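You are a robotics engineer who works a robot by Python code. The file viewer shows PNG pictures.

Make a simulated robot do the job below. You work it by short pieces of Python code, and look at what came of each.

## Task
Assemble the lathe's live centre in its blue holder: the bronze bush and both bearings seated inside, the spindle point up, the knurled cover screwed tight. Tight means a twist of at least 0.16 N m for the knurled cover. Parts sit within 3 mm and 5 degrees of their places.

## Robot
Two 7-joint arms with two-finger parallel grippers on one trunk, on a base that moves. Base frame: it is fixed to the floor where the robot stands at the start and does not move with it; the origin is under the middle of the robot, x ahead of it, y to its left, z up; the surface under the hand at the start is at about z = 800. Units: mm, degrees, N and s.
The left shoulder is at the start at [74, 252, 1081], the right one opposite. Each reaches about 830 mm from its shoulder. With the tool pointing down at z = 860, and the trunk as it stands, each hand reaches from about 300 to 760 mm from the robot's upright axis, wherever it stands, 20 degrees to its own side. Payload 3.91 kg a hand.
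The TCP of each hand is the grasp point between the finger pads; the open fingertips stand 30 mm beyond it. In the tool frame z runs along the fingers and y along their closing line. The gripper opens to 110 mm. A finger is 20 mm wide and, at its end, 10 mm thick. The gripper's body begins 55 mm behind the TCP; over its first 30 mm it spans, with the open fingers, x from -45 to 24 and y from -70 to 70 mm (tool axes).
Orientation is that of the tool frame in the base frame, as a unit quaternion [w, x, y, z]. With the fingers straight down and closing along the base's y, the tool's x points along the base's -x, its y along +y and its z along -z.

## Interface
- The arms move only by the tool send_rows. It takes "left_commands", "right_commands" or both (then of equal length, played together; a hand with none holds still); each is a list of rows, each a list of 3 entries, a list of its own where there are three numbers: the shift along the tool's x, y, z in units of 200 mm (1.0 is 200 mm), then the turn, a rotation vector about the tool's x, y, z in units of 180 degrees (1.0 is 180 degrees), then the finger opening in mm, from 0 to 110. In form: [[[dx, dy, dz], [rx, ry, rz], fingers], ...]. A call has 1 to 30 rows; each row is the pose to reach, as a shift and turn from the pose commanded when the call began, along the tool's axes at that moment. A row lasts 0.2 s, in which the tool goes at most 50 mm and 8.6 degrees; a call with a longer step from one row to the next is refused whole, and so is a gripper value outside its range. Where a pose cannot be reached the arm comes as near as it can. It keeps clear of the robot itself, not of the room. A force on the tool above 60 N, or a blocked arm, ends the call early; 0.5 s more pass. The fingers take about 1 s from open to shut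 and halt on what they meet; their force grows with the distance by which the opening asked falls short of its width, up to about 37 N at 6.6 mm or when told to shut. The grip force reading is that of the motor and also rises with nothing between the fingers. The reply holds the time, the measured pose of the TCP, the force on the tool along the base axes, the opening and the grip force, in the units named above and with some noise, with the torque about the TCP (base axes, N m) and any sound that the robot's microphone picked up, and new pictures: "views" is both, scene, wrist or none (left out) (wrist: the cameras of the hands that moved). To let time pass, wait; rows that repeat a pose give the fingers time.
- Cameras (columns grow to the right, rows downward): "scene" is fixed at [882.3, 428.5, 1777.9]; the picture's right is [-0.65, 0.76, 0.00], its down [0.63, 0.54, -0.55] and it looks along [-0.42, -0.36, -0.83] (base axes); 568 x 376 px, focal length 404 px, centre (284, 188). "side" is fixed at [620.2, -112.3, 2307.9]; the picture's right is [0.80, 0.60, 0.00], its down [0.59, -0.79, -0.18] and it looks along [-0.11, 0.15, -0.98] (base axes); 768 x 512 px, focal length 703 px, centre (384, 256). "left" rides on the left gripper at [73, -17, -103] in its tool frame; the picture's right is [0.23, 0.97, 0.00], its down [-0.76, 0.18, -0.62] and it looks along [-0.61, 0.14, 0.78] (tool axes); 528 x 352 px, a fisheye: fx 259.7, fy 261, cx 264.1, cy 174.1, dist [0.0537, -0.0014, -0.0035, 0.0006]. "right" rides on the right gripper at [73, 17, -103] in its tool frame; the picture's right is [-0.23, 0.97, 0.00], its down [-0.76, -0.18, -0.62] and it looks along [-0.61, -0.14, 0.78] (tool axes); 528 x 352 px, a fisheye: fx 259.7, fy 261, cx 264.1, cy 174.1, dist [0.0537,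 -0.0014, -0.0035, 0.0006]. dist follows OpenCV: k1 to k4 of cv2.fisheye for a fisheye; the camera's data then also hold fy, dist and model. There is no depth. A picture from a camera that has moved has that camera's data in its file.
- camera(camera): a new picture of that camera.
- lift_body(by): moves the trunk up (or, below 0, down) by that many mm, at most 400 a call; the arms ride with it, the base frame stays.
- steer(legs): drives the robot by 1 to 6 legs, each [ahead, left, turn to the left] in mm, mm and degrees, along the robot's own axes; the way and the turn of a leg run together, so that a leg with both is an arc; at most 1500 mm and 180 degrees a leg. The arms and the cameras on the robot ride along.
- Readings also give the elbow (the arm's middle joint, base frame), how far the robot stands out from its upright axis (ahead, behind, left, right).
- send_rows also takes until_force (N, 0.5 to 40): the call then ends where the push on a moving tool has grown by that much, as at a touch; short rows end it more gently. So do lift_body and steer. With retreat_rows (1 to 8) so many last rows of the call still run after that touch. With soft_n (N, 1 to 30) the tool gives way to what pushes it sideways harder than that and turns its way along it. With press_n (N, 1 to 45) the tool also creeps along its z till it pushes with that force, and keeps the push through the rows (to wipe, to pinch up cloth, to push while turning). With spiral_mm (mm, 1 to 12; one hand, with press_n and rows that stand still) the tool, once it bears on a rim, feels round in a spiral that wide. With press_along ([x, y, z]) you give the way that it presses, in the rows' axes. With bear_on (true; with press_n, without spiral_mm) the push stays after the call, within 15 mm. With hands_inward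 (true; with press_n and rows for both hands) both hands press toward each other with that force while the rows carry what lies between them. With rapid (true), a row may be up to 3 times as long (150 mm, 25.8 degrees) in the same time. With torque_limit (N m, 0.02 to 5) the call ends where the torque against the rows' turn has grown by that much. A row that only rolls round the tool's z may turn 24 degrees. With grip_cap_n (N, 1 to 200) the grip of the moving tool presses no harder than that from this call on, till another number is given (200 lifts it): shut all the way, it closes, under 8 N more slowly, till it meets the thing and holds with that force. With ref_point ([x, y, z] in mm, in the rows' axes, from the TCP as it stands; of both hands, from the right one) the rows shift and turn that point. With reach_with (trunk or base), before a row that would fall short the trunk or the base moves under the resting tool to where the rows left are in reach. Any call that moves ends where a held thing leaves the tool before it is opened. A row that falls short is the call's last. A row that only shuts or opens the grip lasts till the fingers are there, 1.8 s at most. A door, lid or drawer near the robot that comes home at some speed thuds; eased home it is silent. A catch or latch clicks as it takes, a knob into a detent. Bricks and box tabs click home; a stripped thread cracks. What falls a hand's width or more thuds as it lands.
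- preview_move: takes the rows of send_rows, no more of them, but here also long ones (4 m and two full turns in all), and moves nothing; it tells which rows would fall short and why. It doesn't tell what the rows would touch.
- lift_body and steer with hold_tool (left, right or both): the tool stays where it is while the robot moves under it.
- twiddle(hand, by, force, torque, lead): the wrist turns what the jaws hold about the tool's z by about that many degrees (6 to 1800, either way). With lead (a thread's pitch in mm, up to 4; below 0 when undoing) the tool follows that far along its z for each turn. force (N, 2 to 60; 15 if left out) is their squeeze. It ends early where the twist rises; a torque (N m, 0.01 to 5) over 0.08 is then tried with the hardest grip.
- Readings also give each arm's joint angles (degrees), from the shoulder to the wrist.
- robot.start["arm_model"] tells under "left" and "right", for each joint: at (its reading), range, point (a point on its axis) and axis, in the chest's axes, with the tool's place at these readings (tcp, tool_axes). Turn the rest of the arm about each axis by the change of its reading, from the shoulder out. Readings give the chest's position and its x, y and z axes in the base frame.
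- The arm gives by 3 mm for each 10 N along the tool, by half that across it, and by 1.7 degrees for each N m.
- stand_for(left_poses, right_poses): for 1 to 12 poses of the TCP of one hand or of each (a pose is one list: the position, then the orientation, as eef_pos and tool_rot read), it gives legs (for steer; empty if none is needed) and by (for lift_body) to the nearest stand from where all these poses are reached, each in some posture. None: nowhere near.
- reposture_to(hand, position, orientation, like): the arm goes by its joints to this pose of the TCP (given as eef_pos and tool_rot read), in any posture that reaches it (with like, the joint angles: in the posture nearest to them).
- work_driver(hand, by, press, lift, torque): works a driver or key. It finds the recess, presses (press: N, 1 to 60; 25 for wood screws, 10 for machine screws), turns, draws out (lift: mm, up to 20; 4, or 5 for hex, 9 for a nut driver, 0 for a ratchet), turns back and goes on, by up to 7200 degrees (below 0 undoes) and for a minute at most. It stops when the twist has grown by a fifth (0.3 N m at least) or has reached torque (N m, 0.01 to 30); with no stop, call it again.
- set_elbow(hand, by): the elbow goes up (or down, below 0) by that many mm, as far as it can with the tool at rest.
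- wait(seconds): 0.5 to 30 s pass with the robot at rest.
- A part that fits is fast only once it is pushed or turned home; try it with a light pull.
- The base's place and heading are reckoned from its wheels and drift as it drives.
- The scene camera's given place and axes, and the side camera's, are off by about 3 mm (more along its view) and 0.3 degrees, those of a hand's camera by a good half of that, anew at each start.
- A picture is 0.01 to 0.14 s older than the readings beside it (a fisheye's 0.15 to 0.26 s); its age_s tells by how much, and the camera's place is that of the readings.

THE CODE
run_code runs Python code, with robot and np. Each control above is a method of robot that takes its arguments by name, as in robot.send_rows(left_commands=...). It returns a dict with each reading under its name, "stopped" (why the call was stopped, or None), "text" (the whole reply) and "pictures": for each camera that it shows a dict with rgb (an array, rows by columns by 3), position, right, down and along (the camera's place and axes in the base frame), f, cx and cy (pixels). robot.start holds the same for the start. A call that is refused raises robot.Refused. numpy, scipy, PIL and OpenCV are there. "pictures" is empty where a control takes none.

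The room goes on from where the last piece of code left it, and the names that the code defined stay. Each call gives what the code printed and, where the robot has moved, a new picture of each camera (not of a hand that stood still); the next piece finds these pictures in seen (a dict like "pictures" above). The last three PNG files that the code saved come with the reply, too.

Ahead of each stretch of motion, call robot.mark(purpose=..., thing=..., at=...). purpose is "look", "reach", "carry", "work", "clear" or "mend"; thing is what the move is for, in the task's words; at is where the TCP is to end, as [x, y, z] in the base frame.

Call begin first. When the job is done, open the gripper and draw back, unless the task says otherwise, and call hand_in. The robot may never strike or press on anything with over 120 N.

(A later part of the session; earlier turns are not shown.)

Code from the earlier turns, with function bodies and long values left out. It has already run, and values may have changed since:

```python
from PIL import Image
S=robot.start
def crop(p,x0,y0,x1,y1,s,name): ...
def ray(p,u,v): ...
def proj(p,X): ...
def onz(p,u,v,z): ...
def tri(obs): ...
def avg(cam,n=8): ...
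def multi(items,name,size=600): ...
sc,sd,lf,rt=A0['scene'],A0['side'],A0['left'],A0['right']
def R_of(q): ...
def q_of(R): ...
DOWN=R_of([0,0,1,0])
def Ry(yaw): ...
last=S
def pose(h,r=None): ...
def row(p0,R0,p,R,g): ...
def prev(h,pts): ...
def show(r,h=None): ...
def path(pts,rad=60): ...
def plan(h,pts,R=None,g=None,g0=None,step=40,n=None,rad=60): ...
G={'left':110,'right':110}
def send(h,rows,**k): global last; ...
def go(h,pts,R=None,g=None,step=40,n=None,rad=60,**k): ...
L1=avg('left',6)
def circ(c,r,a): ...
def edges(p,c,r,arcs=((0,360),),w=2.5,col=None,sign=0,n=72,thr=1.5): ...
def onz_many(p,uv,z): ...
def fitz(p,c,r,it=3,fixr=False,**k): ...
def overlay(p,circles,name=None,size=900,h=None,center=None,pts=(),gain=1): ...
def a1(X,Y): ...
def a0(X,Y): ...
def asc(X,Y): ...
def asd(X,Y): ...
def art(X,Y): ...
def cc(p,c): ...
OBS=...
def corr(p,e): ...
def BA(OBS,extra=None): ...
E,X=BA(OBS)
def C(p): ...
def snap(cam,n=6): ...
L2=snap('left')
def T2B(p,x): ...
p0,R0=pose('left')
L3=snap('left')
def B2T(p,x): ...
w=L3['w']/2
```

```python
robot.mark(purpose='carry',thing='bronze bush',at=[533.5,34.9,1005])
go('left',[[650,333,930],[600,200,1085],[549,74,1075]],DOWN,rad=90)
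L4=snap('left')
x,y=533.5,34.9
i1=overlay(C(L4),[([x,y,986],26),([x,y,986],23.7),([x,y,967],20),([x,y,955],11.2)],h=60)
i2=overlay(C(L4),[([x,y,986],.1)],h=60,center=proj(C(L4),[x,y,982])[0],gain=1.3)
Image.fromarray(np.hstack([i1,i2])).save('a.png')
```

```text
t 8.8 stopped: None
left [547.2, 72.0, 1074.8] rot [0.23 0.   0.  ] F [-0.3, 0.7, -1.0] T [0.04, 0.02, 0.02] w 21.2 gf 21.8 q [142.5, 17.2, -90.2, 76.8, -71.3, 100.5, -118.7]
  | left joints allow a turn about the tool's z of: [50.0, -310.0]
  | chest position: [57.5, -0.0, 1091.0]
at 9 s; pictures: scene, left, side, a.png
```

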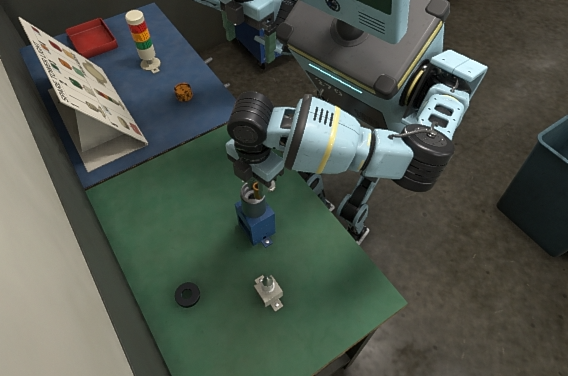

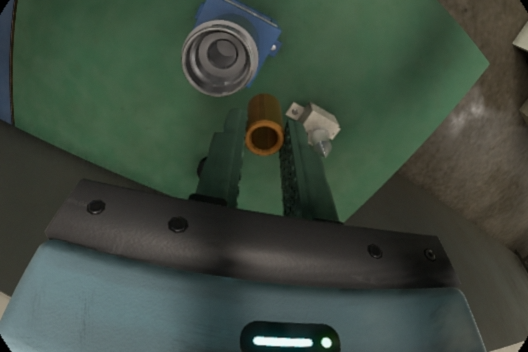

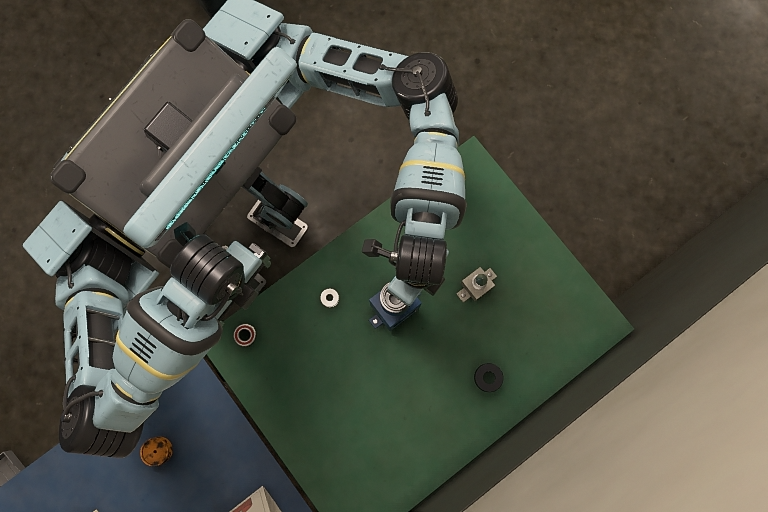

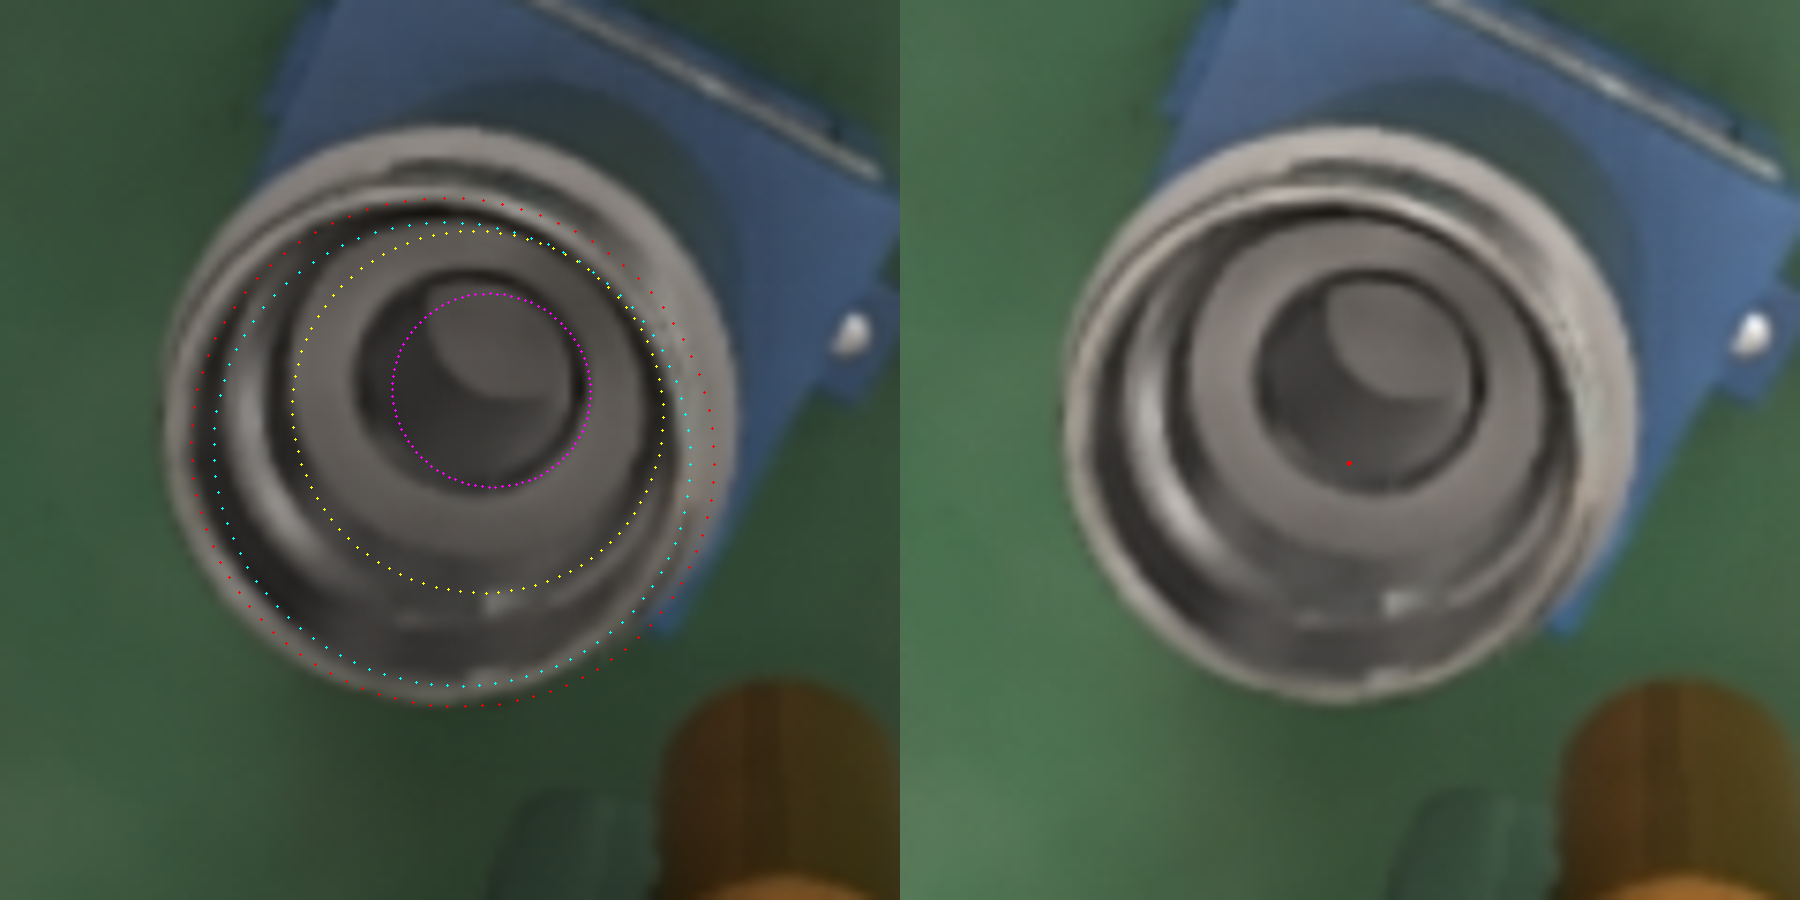

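```python
p=C(L4)
for z in (984,986,988):
    print(z,'rim outer far',fitz(p,[533,32.5,z],26.5,arcs=((-75,40),),col=[1,-.5,.5],sign=-1,w=2),'inner',fitz(p,[533,32.5,z],24.8,arcs=((-200,-20),),sign=1,w=1.5))
for z in (972,975,978):
    print(z,'shoulder',fitz(p,[533,32.5,z],30,arcs=((95,265),),col=[1,0,0],sign=-1,w=2.5))
for z in (950,953,956):
    print(z,'mouth',fitz(p,[533,32.5,z],13,sign=1,w=2))
for z in (905,910,915):
    print(z,'bottom',fitz(p,onz(p,225.7,46.5,z),11.2,arcs=((-70,30),),sign=-1,w=3,fixr=True))
f=fitz(p,T2B(L4,[0,0,19.3]),7.3,col=[1,0,0],sign=1,w=3); print('bush top',f,B2T(L4,f[0]))
for q in (L3,L4):
    f=fitz(C(q),T2B(q,[0,0,57.3]),10.7,arcs=((110,250),),col=[1,-1,0],sign=-1,w=3); print('bush bottom',f,B2T(q,f[0]))
for q in (L1,L2):
    f=fitz(C(q),[650.6,332.9,799],10.7,arcs=((110,250),),col=[1,-1,0],sign=-1,w=3); print('bush bottom free',f)
sc2=snap('scene'); rt2=snap('right')
multi([(sc2,254,195,22),(rt2,385,140,45),(L4,314,126,32)],'a.png')
crop(L4,170,0,300,110,9,'b.png')
```

```text
984 rim outer far (array([533.42,  32.26, 984.  ]), np.float64(26.72), 0.11, 23) inner (array([532.61,  32.2 , 984.  ]), np.float64(24.18), 0.14, 36)
986 rim outer far (array([532.78,  32.55, 986.  ]), np.float64(26.49), 0.1, 23) inner (array([532.03,  32.46, 986.  ]), np.float64(23.93), 0.14, 36)
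988 rim outer far (array([532.23,  32.78, 988.  ]), np.float64(26.19), 0.1, 23) inner (array([531.46,  32.7 , 988.  ]), np.float64(23.69), 0.14, 36)
972 shoulder (array([533.16,  32.22, 972.  ]), np.float64(30.51), 0.08, 33)
975 shoulder (array([532.33,  32.56, 975.  ]), np.float64(30.06), 0.07, 33)
978 shoulder (array([531.55,  32.89, 978.  ]), np.float64(29.65), 0.06, 34)
950 mouth (array([534.26,  31.78, 950.  ]), np.float64(13.54), 0.08, 72)
953 mouth (array([533.51,  32.1 , 953.  ]), np.float64(13.36), 0.08, 72)
956 mouth (array([532.76,  32.42, 956.  ]), np.float64(13.18), 0.08, 72)
905 bottom (array([535.49,  31.05, 905.  ]), 11.2, 0.01, 20)
910 bottom (array([534.22,  31.63, 910.  ]), 11.2, 0.0, 20)
915 bottom (array([532.94,  32.16, 915.  ]), 11.2, 0.02, 20)
bush top (array([ 547.71,   71.66, 1055.5 ]), np.float64(7.42), 0.12, 72) [-0.51 -0.42 19.3 ]
bush bottom (array([650.59, 333.72, 799.  ]), np.float64(11.01), 0.13, 28) [-0.31  0.02 57.3 ]
bush bottom (array([ 547.7 ,   71.46, 1017.5 ]), np.float64(10.86), 0.06, 28) [-0.5  -0.77 57.3 ]
bush bottom free (array([650.63, 332.59, 799.  ]), np.float64(10.8), 0.06, 28)
bush bottom free (array([650.83, 332.76, 799.  ]), np.float64(10.9), 0.07, 28)
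at 9 s; pictures: a.png, b.png
```

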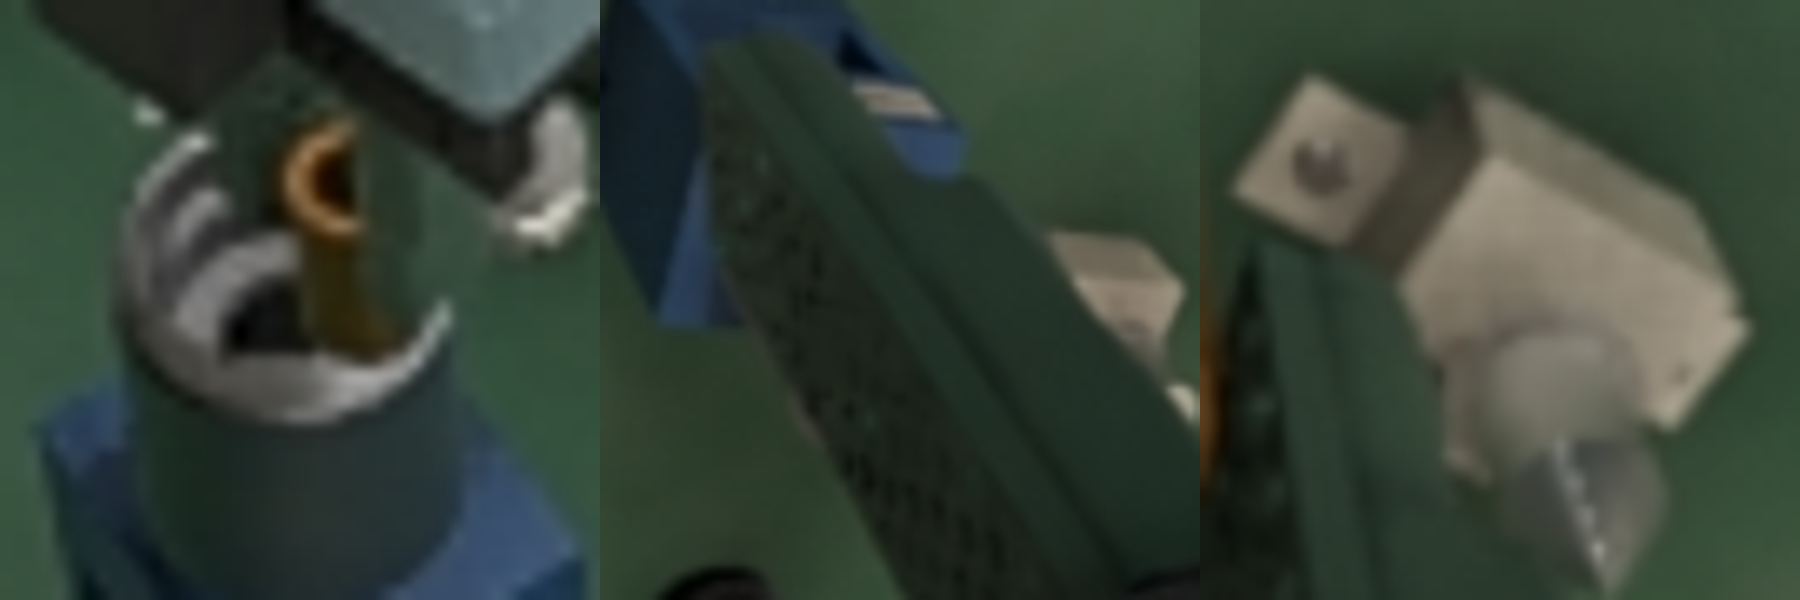

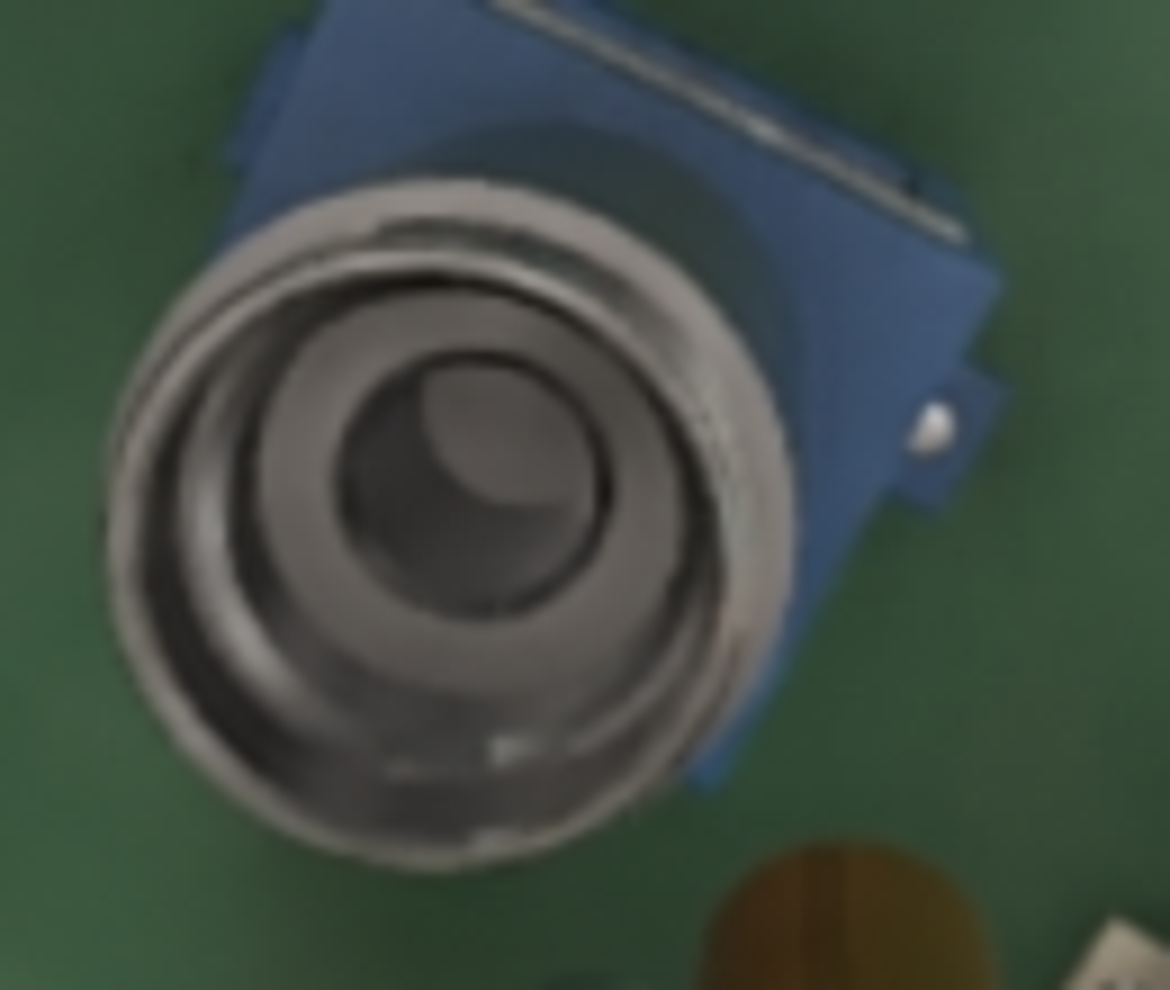

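```python
robot.mark(purpose='carry',thing='bronze bush',at=[532,33.1,1005])
go('left',[[531.6,32.8,1066],[531.6,32.8,1026]],DOWN,rad=25,n=7)
L5=snap('left'); p=C(L5)
for z in (972,975,978):
    print(z,'shoulder',fitz(p,[532.5,32.5,z],30,arcs=((120,240),),col=[1,0,0],sign=-1,w=4))
f=fitz(p,T2B(L5,[0,0,19.3]),7.3,col=[1,0,0],sign=1,w=3); print('bush top',f,B2T(L5,f[0]))
x,y=532.5,32.5
overlay(p,[([x,y,986],26.5),([x,y,986],24),([x,y,975],30),([x,y,956],13.2)],'a.png',h=75,gain=1.3)
```

```text
t 10.5 stopped: None
left [532.5, 33.0, 1026.9] rot [-0.23 -0.34  0.  ] F [0.2, 0.2, -0.6] T [-0.02, 0.03, -0.05] w 21.2 gf 21.3 q [138.5, 14.3, -91.2, 81.4, -73.9, 95.3, -112.3]
  | left joints allow a turn about the tool's z of: [60.0, -300.0]
  | chest position: [57.5, -0.0, 1091.0]
972 shoulder (array([532.99,  36.87, 972.  ]), np.float64(30.1), 0.06, 24)
975 shoulder (array([531.58,  36.5 , 975.  ]), np.float64(29.5), 0.05, 24)
978 shoulder (array([530.15,  36.16, 978.  ]), np.float64(28.88), 0.06, 24)
bush top (array([ 531.35,   33.61, 1007.6 ]), np.float64(7.31), 0.09, 72) [ 1.26  0.69 19.29]
at 11 s; pictures: scene, left, side, a.png
```

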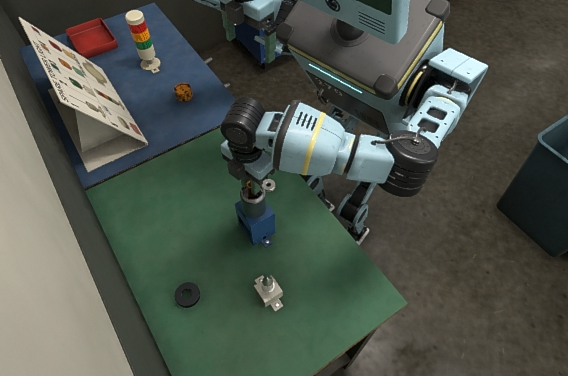

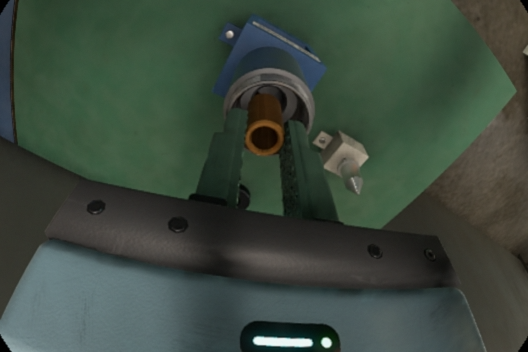

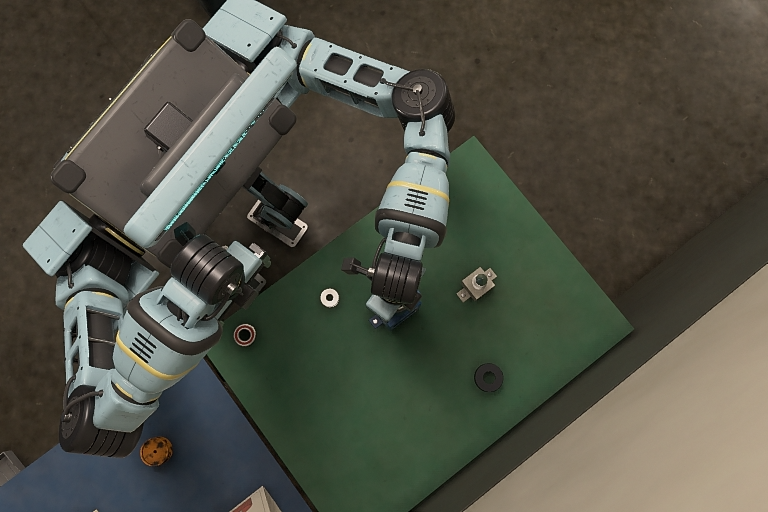

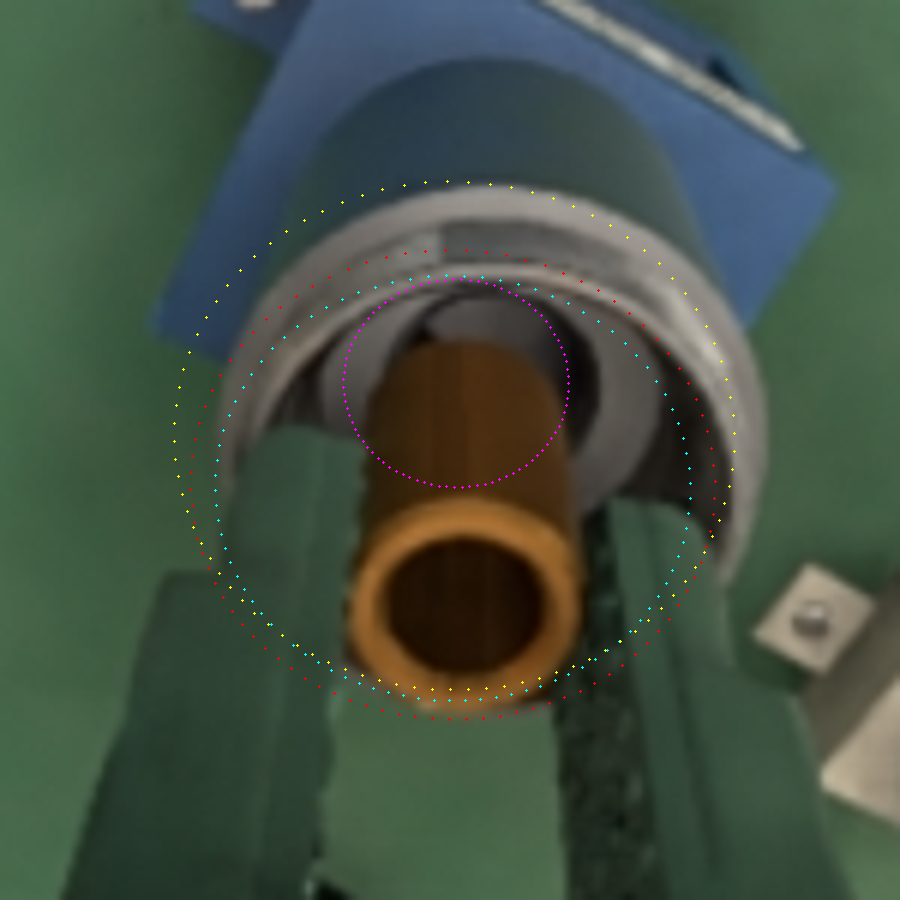

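```python
def rep(q):
    q['cam']='left'; p=C(q)
    a=fitz(p,[532.5,36,975],30,arcs=((115,245),),col=[1,0,0],sign=-1,w=4)
    b=fitz(p,[531.3,33.6,1007.6],7.3,col=[1,0,0],sign=1,w=3)
    print(q['position'],np.round(q['along'],4)*100,q['age_s'],a,b[0])
rep(L5); rep(dict(seen['left']))
for i in range(4):
    r=robot.camera(camera='left'); rep(r['pictures']['left'])
print(r.keys())
for q in (L1,L2,L3,L4,L5): print(B2T(q,q['position']),q['R'].inv().apply(q['along'])*100,q['R'].inv().apply(q['right'])*100)
p0,R0=pose('left',S); print(R0.inv().apply(lf['position']-p0),R0.inv().apply(lf['along'])*100,R0.inv().apply(lf['right'])*100)
```

```text
[ 459.2   16.4 1129.2] [ 61.06  13.9  -77.96] 0.219 (array([531.62,  36.51, 975.  ]), np.float64(29.53), 0.06, 26) [ 531.36   33.61 1007.6 ]
[ 459.2   16.4 1129.2] [ 61.06  13.9  -77.96] 0.219 (array([531.53,  36.5 , 975.  ]), np.float64(29.47), 0.06, 26) [ 531.35   33.61 1007.6 ]
[ 459.2   16.4 1129.2] [ 61.06  13.9  -77.96] 0.219 (array([531.62,  36.52, 975.  ]), np.float64(29.52), 0.07, 26) [ 531.37   33.6  1007.6 ]
[ 459.2   16.4 1129.2] [ 61.06  13.9  -77.96] 0.219 (array([531.7,  36.5, 975. ]), np.float64(29.6), 0.06, 26) [ 531.36   33.63 1007.6 ]
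[ 459.2   16.4 1129.2] [ 61.06  13.9  -77.96] 0.219 (array([531.61,  36.51, 975.  ]), np.float64(29.52), 0.06, 26) [ 531.36   33.6  1007.6 ]
[ 459.2   16.4 1129.2] [ 61.06  13.9  -77.96] 0.219 (array([531.53,  36.52, 975.  ]), np.float64(29.45), 0.06, 26) [ 531.34   33.62 1007.6 ]
dict_keys(['stopped', 'text', 'taken', 'pictures'])
[  71.21  -17.1  -104.16] [-60.67  14.01  78.25] [22.47 97.45 -0.03]
[  72.91  -18.5  -103.45] [-60.62  14.06  78.28] [22.58 97.42 -0.01]
[  72.01  -17.3  -104.16] [-60.59  14.12  78.3 ] [22.45 97.44 -0.2 ]
[  71.8   -17.79 -103.77] [-60.72  13.85  78.24] [22.43 97.45  0.16]
[  72.69  -17.01 -102.67] [-60.59  14.21  78.27] [22.81 97.37 -0.03]
[  71.19  -16.8  -103.44] [-60.64  14.19  78.23] [22.67 97.4  -0.09]
at 11 s; pictures: none, as the robot has not moved
```

```python
last=robot.wait(seconds=0.5); show(last,'left')
L6=snap('left'); rep(L6); print(B2T(L6,L6['position']))
pts=[X[k] for k in ('bot1','bot2','top1','top2','top3','top4','tip','hc1','hc3')]
i1=overlay(C(L6),[([533.5,34.9,975],30)],h=90,center=(290,110),pts=pts)
i2=overlay(C(L4),[([533.5,34.9,975],30)],h=90,center=(265,90),pts=pts)
Image.fromarray(np.hstack([i1,i2])).save('a.png')
```

```text
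t 11.0 stopped: None
left [532.5, 33.1, 1026.6] rot [-0.11 -0.46  0.  ] F [-0.4, -1.1, -0.4] T [0.0, 0.01, 0.02] w 21.2 gf 21.6 q [138.5, 14.3, -91.2, 81.4, -73.9, 95.2, -112.3]
  | left_mean force: [-0.01, -0.02, -1.05]
  | right_mean force: [-0.11, -0.16, -0.1]
  | chest position: [57.5, -0.0, 1091.0]
[ 459.2   16.4 1129. ] [ 61.09  13.9  -77.94] 0.228 (array([533.13,  36.83, 975.  ]), np.float64(30.13), 0.06, 26) [ 531.28   33.62 1007.6 ]
[  72.48  -16.91 -102.95]
at 11 s; pictures: scene, side, a.png
```

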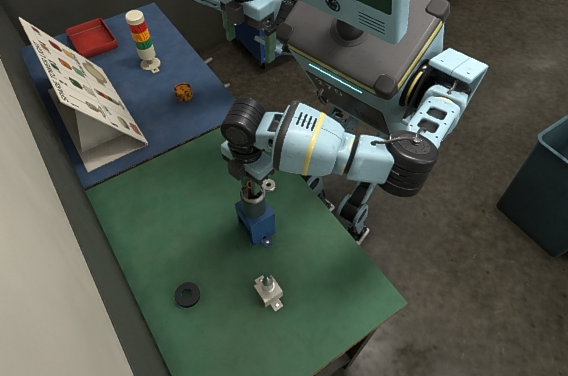

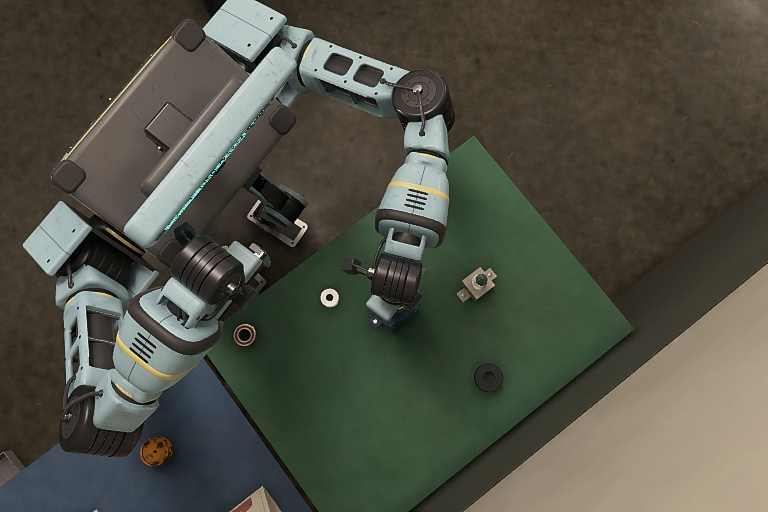

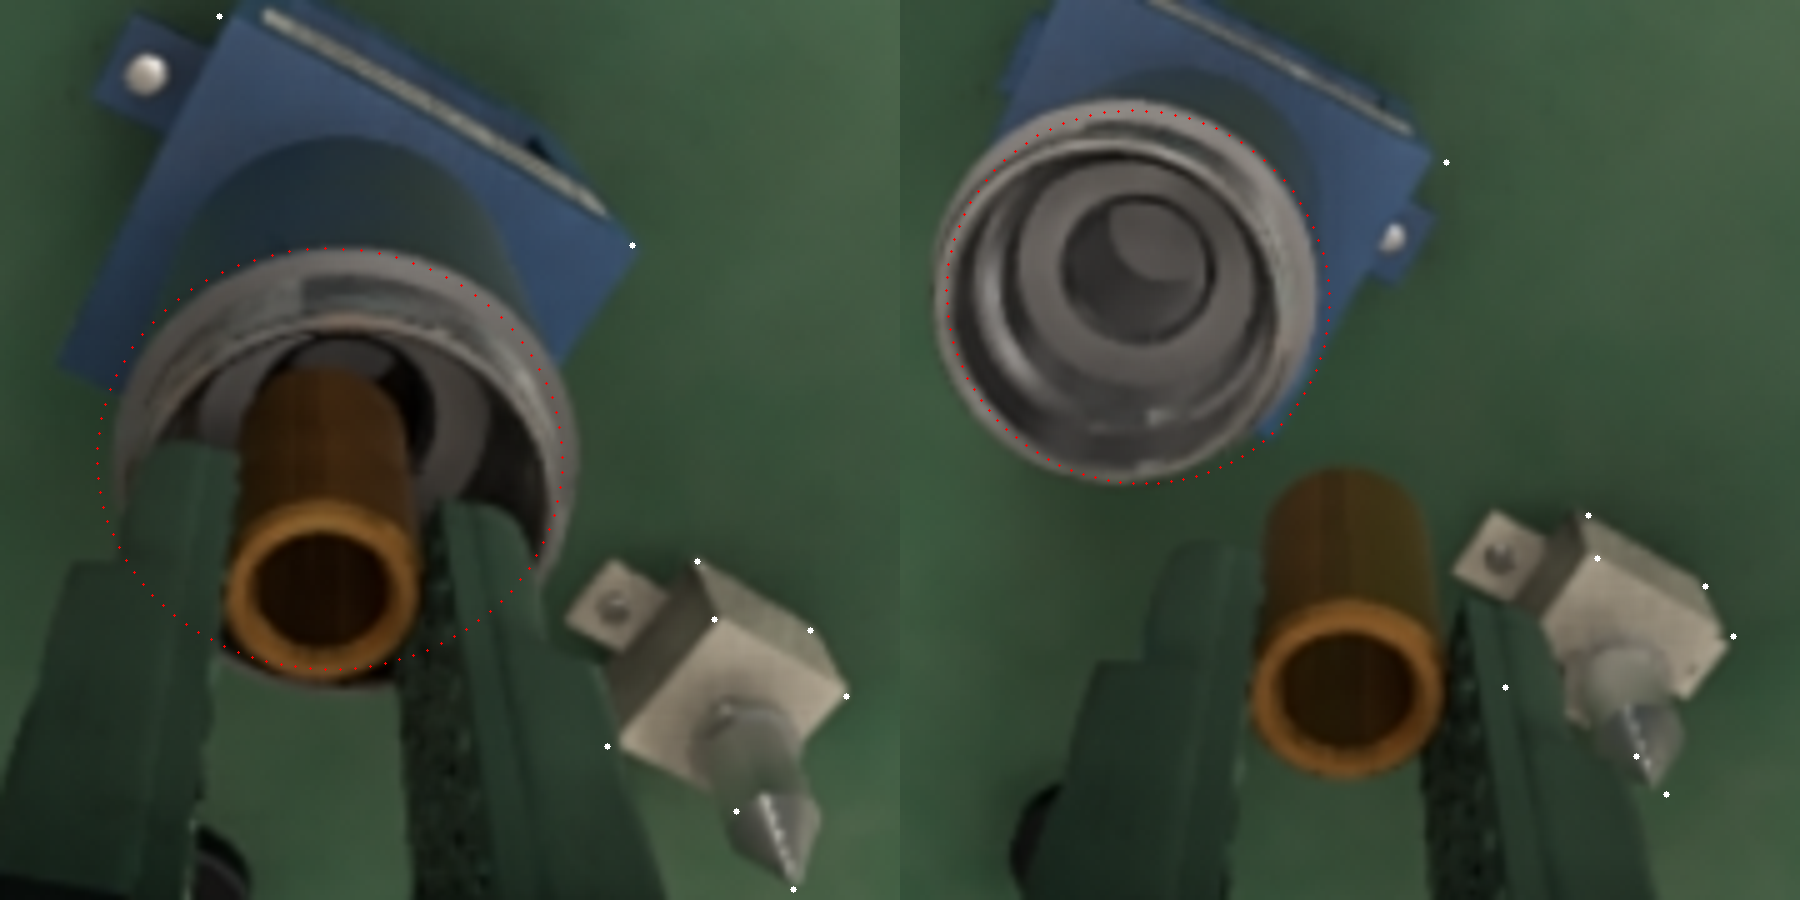

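```python
def Bm(p): return np.stack([p['right'],p['down'],p['along']],1)
def toCam(p,x): return Bm(p).T@(np.array(x)-p['position'])
def fromCam(p,c): return p['position']+Bm(p)@c
def settle(h,n=6):
    global last
    last=robot.wait(seconds=0.5); print('settled',last[h+'_eef_pos'],np.round((R_of(last[h+'_tool_rot'])*DOWN.inv()).as_euler('xyz',degrees=True),2),last[h+'_mean force'],last[h+'_gripper_width'],[l for l in last['text'].split('\n') if 'sound' in l or 'heard' in l]); return snap(h,n)
f=fitz(C(L4),T2B(L4,[0,0,57.8]),10.7,arcs=((110,250),),col=[1,-1,0],sign=-1,w=3); bb=toCam(C(L4),f[0])
now=fromCam(C(L6),bb); print('bush bottom now',now,fitz(C(L6),now,10.9,arcs=((110,250),),col=[1,0,-1],sign=-1,w=3))
H=np.array([532.9,36.8]); d=H-now[:2]; print(d)
p0,R0=pose('left')
go('left',[p0+[d[0],d[1],-8]],R0,n=3)
L7=settle('left'); p=C(L7)
print(fitz(p,[*H,975.5],30,arcs=((115,245),),col=[1,0,0],sign=-1,w=4),fromCam(p,bb))
overlay(p,[([*H,986.5],26.5),([*H,986.5],24),([*H,975.5],30),([*H,956.5],13.2),(fromCam(p,bb),11)],'a.png',h=75,gain=1.3)
```

```text
bush bottom now [532.51  33.39 967.78] (array([533.05,  33.71, 967.78]), np.float64(11.41), 0.07, 28)
[0.39 3.41]
t 12.1 stopped: None
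left [533.2, 35.2, 1018.8] rot [-0.11 -0.46  0.  ] F [1.0, -0.1, -0.6] T [0.0, -0.01, 0.01] w 21.2 gf 22.0 q [138.7, 14.9, -92.7, 82.2, -73.6, 93.8, -112.5]
  | left joints allow a turn about the tool's z of: [60.0, -310.0]
  | chest position: [57.4, -0.0, 1091.1]
settled [533.1, 35.3, 1018.3] [-0.11 -0.46  0.  ] [0.0, -0.02, -0.49] 21.2 []
(array([534.39,  38.19, 975.5 ]), np.float64(30.22), 0.05, 26) [534.02  37.79 961.08]
at 13 s; pictures: scene, left, side, a.png
```

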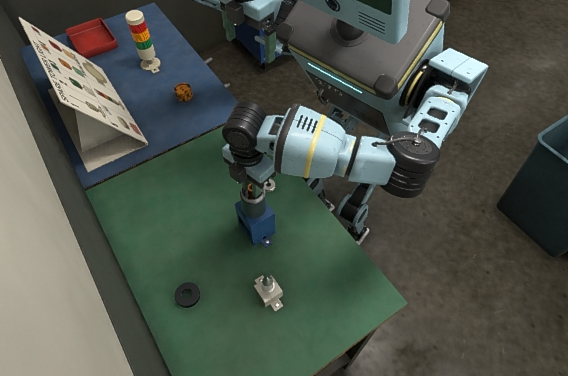

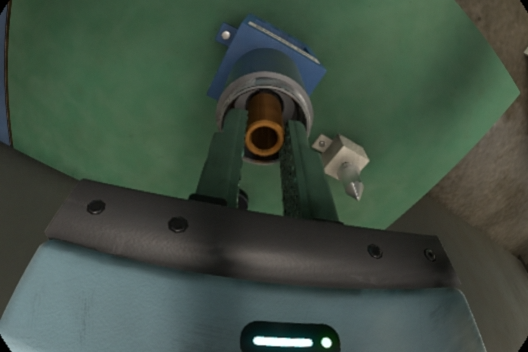

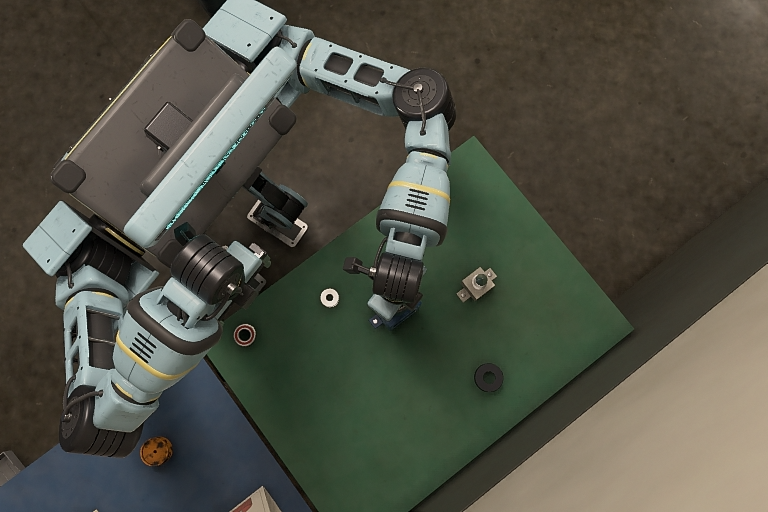

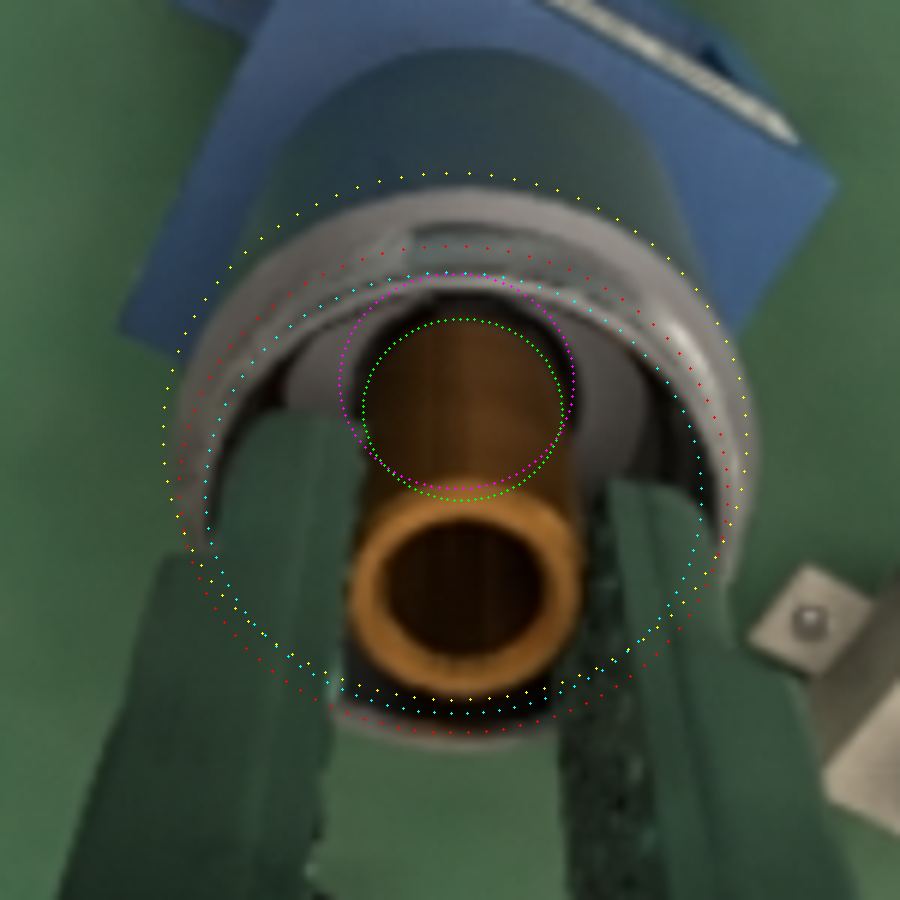

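```python
def down(h,d,dxy=(0,0),per=3,g=None,**k):
    p0,R0=pose(h); n=int(max(1,np.ceil(abs(d)/per))); g=G[h] if g is None else g
    return send(h,[row(p0,R0,p0+np.array([dxy[0]*min(1,2*i/n),dxy[1]*min(1,2*i/n),-d*i/n]),R0,g) for i in range(1,n+1)],**k)
r=down('left',11,until_force=5)
L8=snap('left')
multi([(L8,265,115,75)],'a.png',900)
```

```text
t 13.7 stopped: None
left [532.9, 36.1, 1008.2] rot [-0.34 -0.34 -0.11] F [1.0, -1.8, 0.3] T [-0.02, -0.07, -0.01] w 21.2 gf 21.9 q [137.7, 15.3, -93.1, 83.3, -74.6, 92.7, -112.1]
  | left joints allow a turn about the tool's z of: [60.0, -310.0]
  | chest position: [57.5, -0.2, 1091.1]
at 14 s; pictures: scene, left, side, a.png
```

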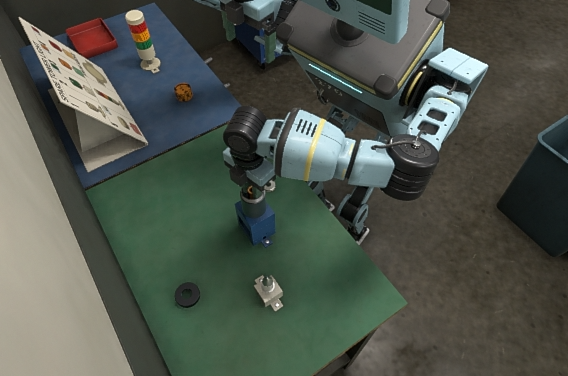

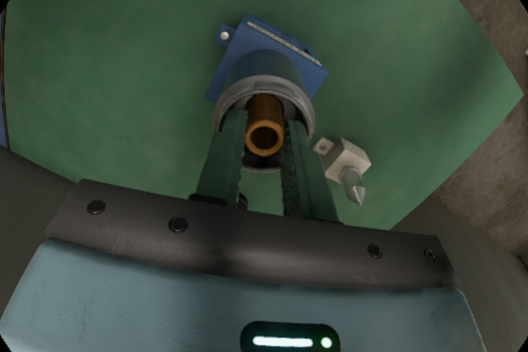

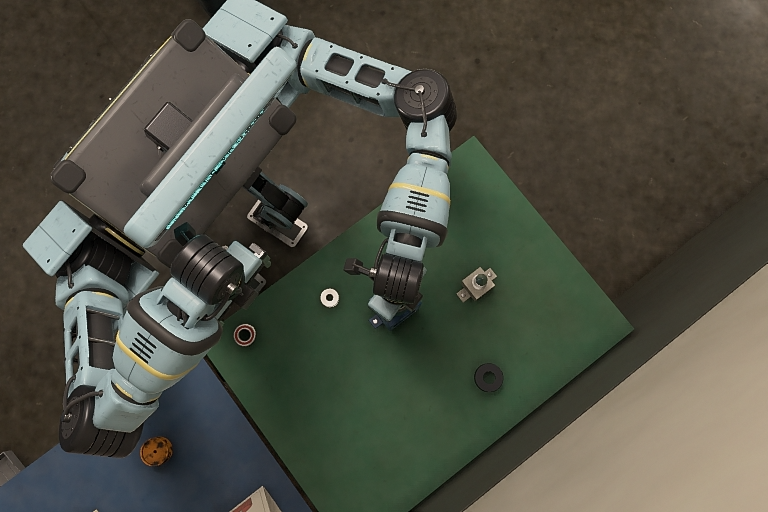

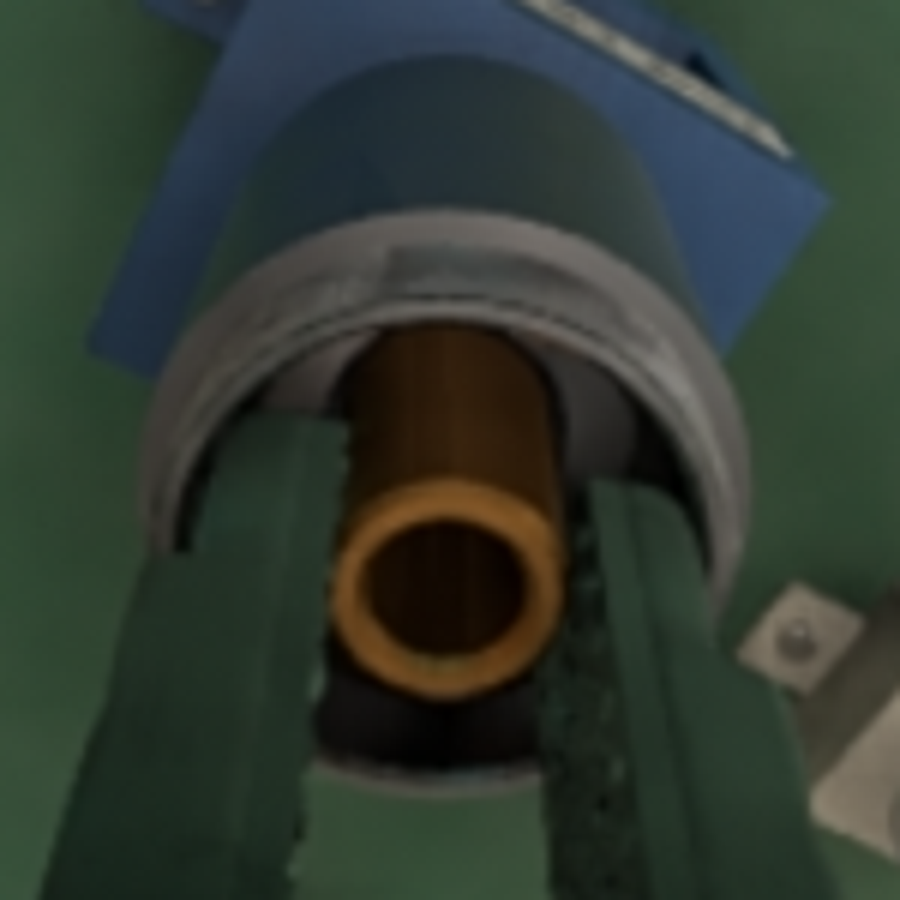

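```python
r=down('left',6,dxy=(0.1,-0.4),until_force=5)
robot.mark(purpose='clear',thing='bronze bush',at=[533,36,1002])
r=send('left',[[[0,0,0],[0,0,0],25]]*2)
L9=snap('left')
multi([(L9,265,115,75)],'a.png',900)
```

```text
t 14.8 stopped: stopped in row 2 (left hand): the force on the tool changed by as much as was asked; the commanded pose now lies on the row's line, as far along as the tool got
left [532.3, 37.3, 1004.1] rot [-0.23 -0.11 -0.11] F [0.2, 0.6, 0.5] T [0.05, -0.01, -0.03] w 21.2 gf 21.4 q [137.3, 15.2, -93.2, 83.2, -74.8, 92.7, -112.1]
  | left joints allow a turn about the tool's z of: [60.0, -310.0]
  | chest position: [57.4, -0.0, 1091.1]
  | stopped in row 2 (left hand): the force on the tool changed by as much as was asked; the commanded pose now lies on the row's line, as far along as the tool got
t 15.3 stopped: None
left [532.1, 36.9, 1004.2] rot [-0.23 -0.11 -0.11] F [-0.6, -1.4, -0.1] T [0.03, 0.0, -0.04] w 22.6 gf 0.0 q [137.3, 15.2, -93.2, 83.2, -74.7, 92.7, -112.1]
  | left_mean force: [0.02, -0.92, 0.41]
  | right_mean force: [-0.13, 0.38, 0.16]
  | left joints allow a turn about the tool's z of: [60.0, -310.0]
  | chest position: [57.3, -0.1, 1091.1]
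at 15 s; pictures: scene, side, a.png
```

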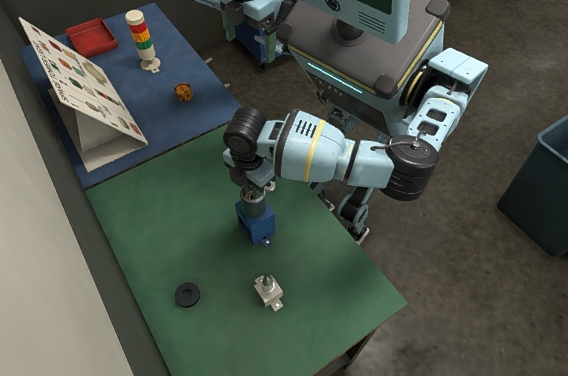

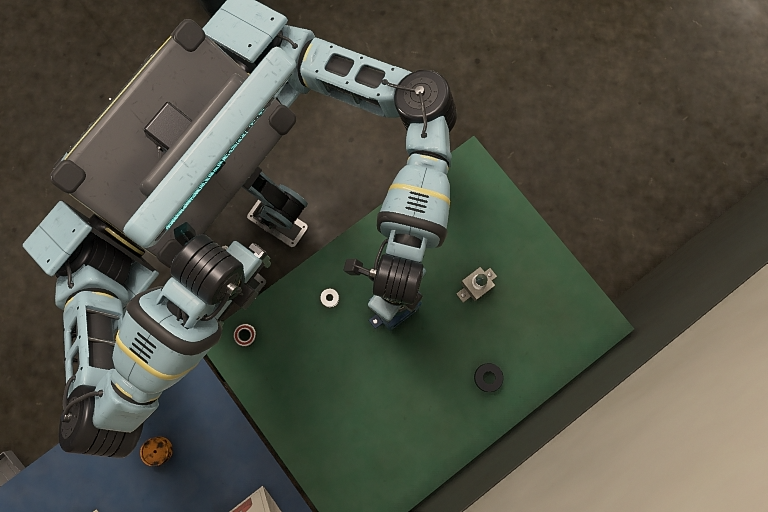

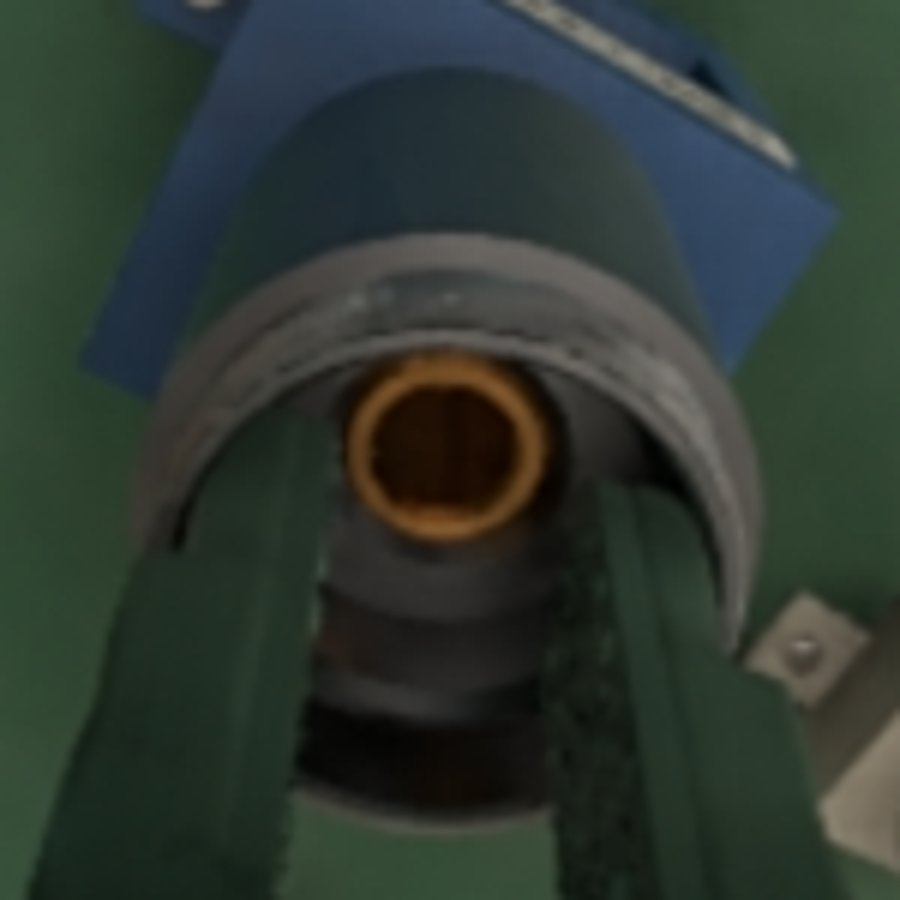

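```python
def housing(q,guess=(533.5,37),arcs=((115,245),),w=4):
    p=C(q) if 'cam' in q else q
    c,r,e,n=fitz(p,[*guess,975.5],30,arcs=arcs,col=[1,0,0],sign=-1,w=w)
    c=p['position']+(c-p['position'])*30/r
    return c,r,e,n
hc=housing(L9); print(hc); p=C(L9)
for z in (952,955,958): print(z,fitz(p,onz(p,264.5,114.8,z),7.6,col=[1,0,0],sign=1,w=2))
def both(rl,rr,**k):
    global last
    r=robot.send_rows(left_commands=rl,right_commands=rr,**k); last=r; G['left']=rl[-1][2]; G['right']=rr[-1][2]; show(r); return r
p0,R0=pose('left')
rl=plan('left',[p0+[0,0,65],[640,170,1020],[647.8,180.4,960]],DOWN,n=18,rad=35)
for i,x in enumerate(rl): x[2]=float(np.interp(i,[5,14],[25,45]))
rr=plan('right',[[400,-45,1000],[409.6,-32,875]],DOWN,60,n=18,rad=80)
print(robot.preview_move(left_commands=rl,right_commands=rr)['text'])
print([np.round(np.array(x[0])*200,1) for x in rl[:7]])
```

```text
(array([534.01,  36.48, 976.49]), np.float64(30.23), 0.06, 26)
952 (array([536.98,  36.8 , 952.  ]), np.float64(8.29), 0.07, 67)
955 (array([535.55,  36.5 , 955.  ]), np.float64(8.13), 0.07, 67)
958 (array([534.11,  36.19, 958.  ]), np.float64(7.97), 0.07, 67)
every row is in reach
[array([-0. , -0. , -2.5]), array([-0. , -0. , -9.6]), array([ -0. ,  -0.1, -20.8]), array([ -0.2,   0. , -35.4]), array([ -3.9,   4.5, -51.6]), array([-15.3,  18.6, -57.3]), array([-28.4,  34.9, -52.1])]
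at 15 s; pictures: scene, side
```

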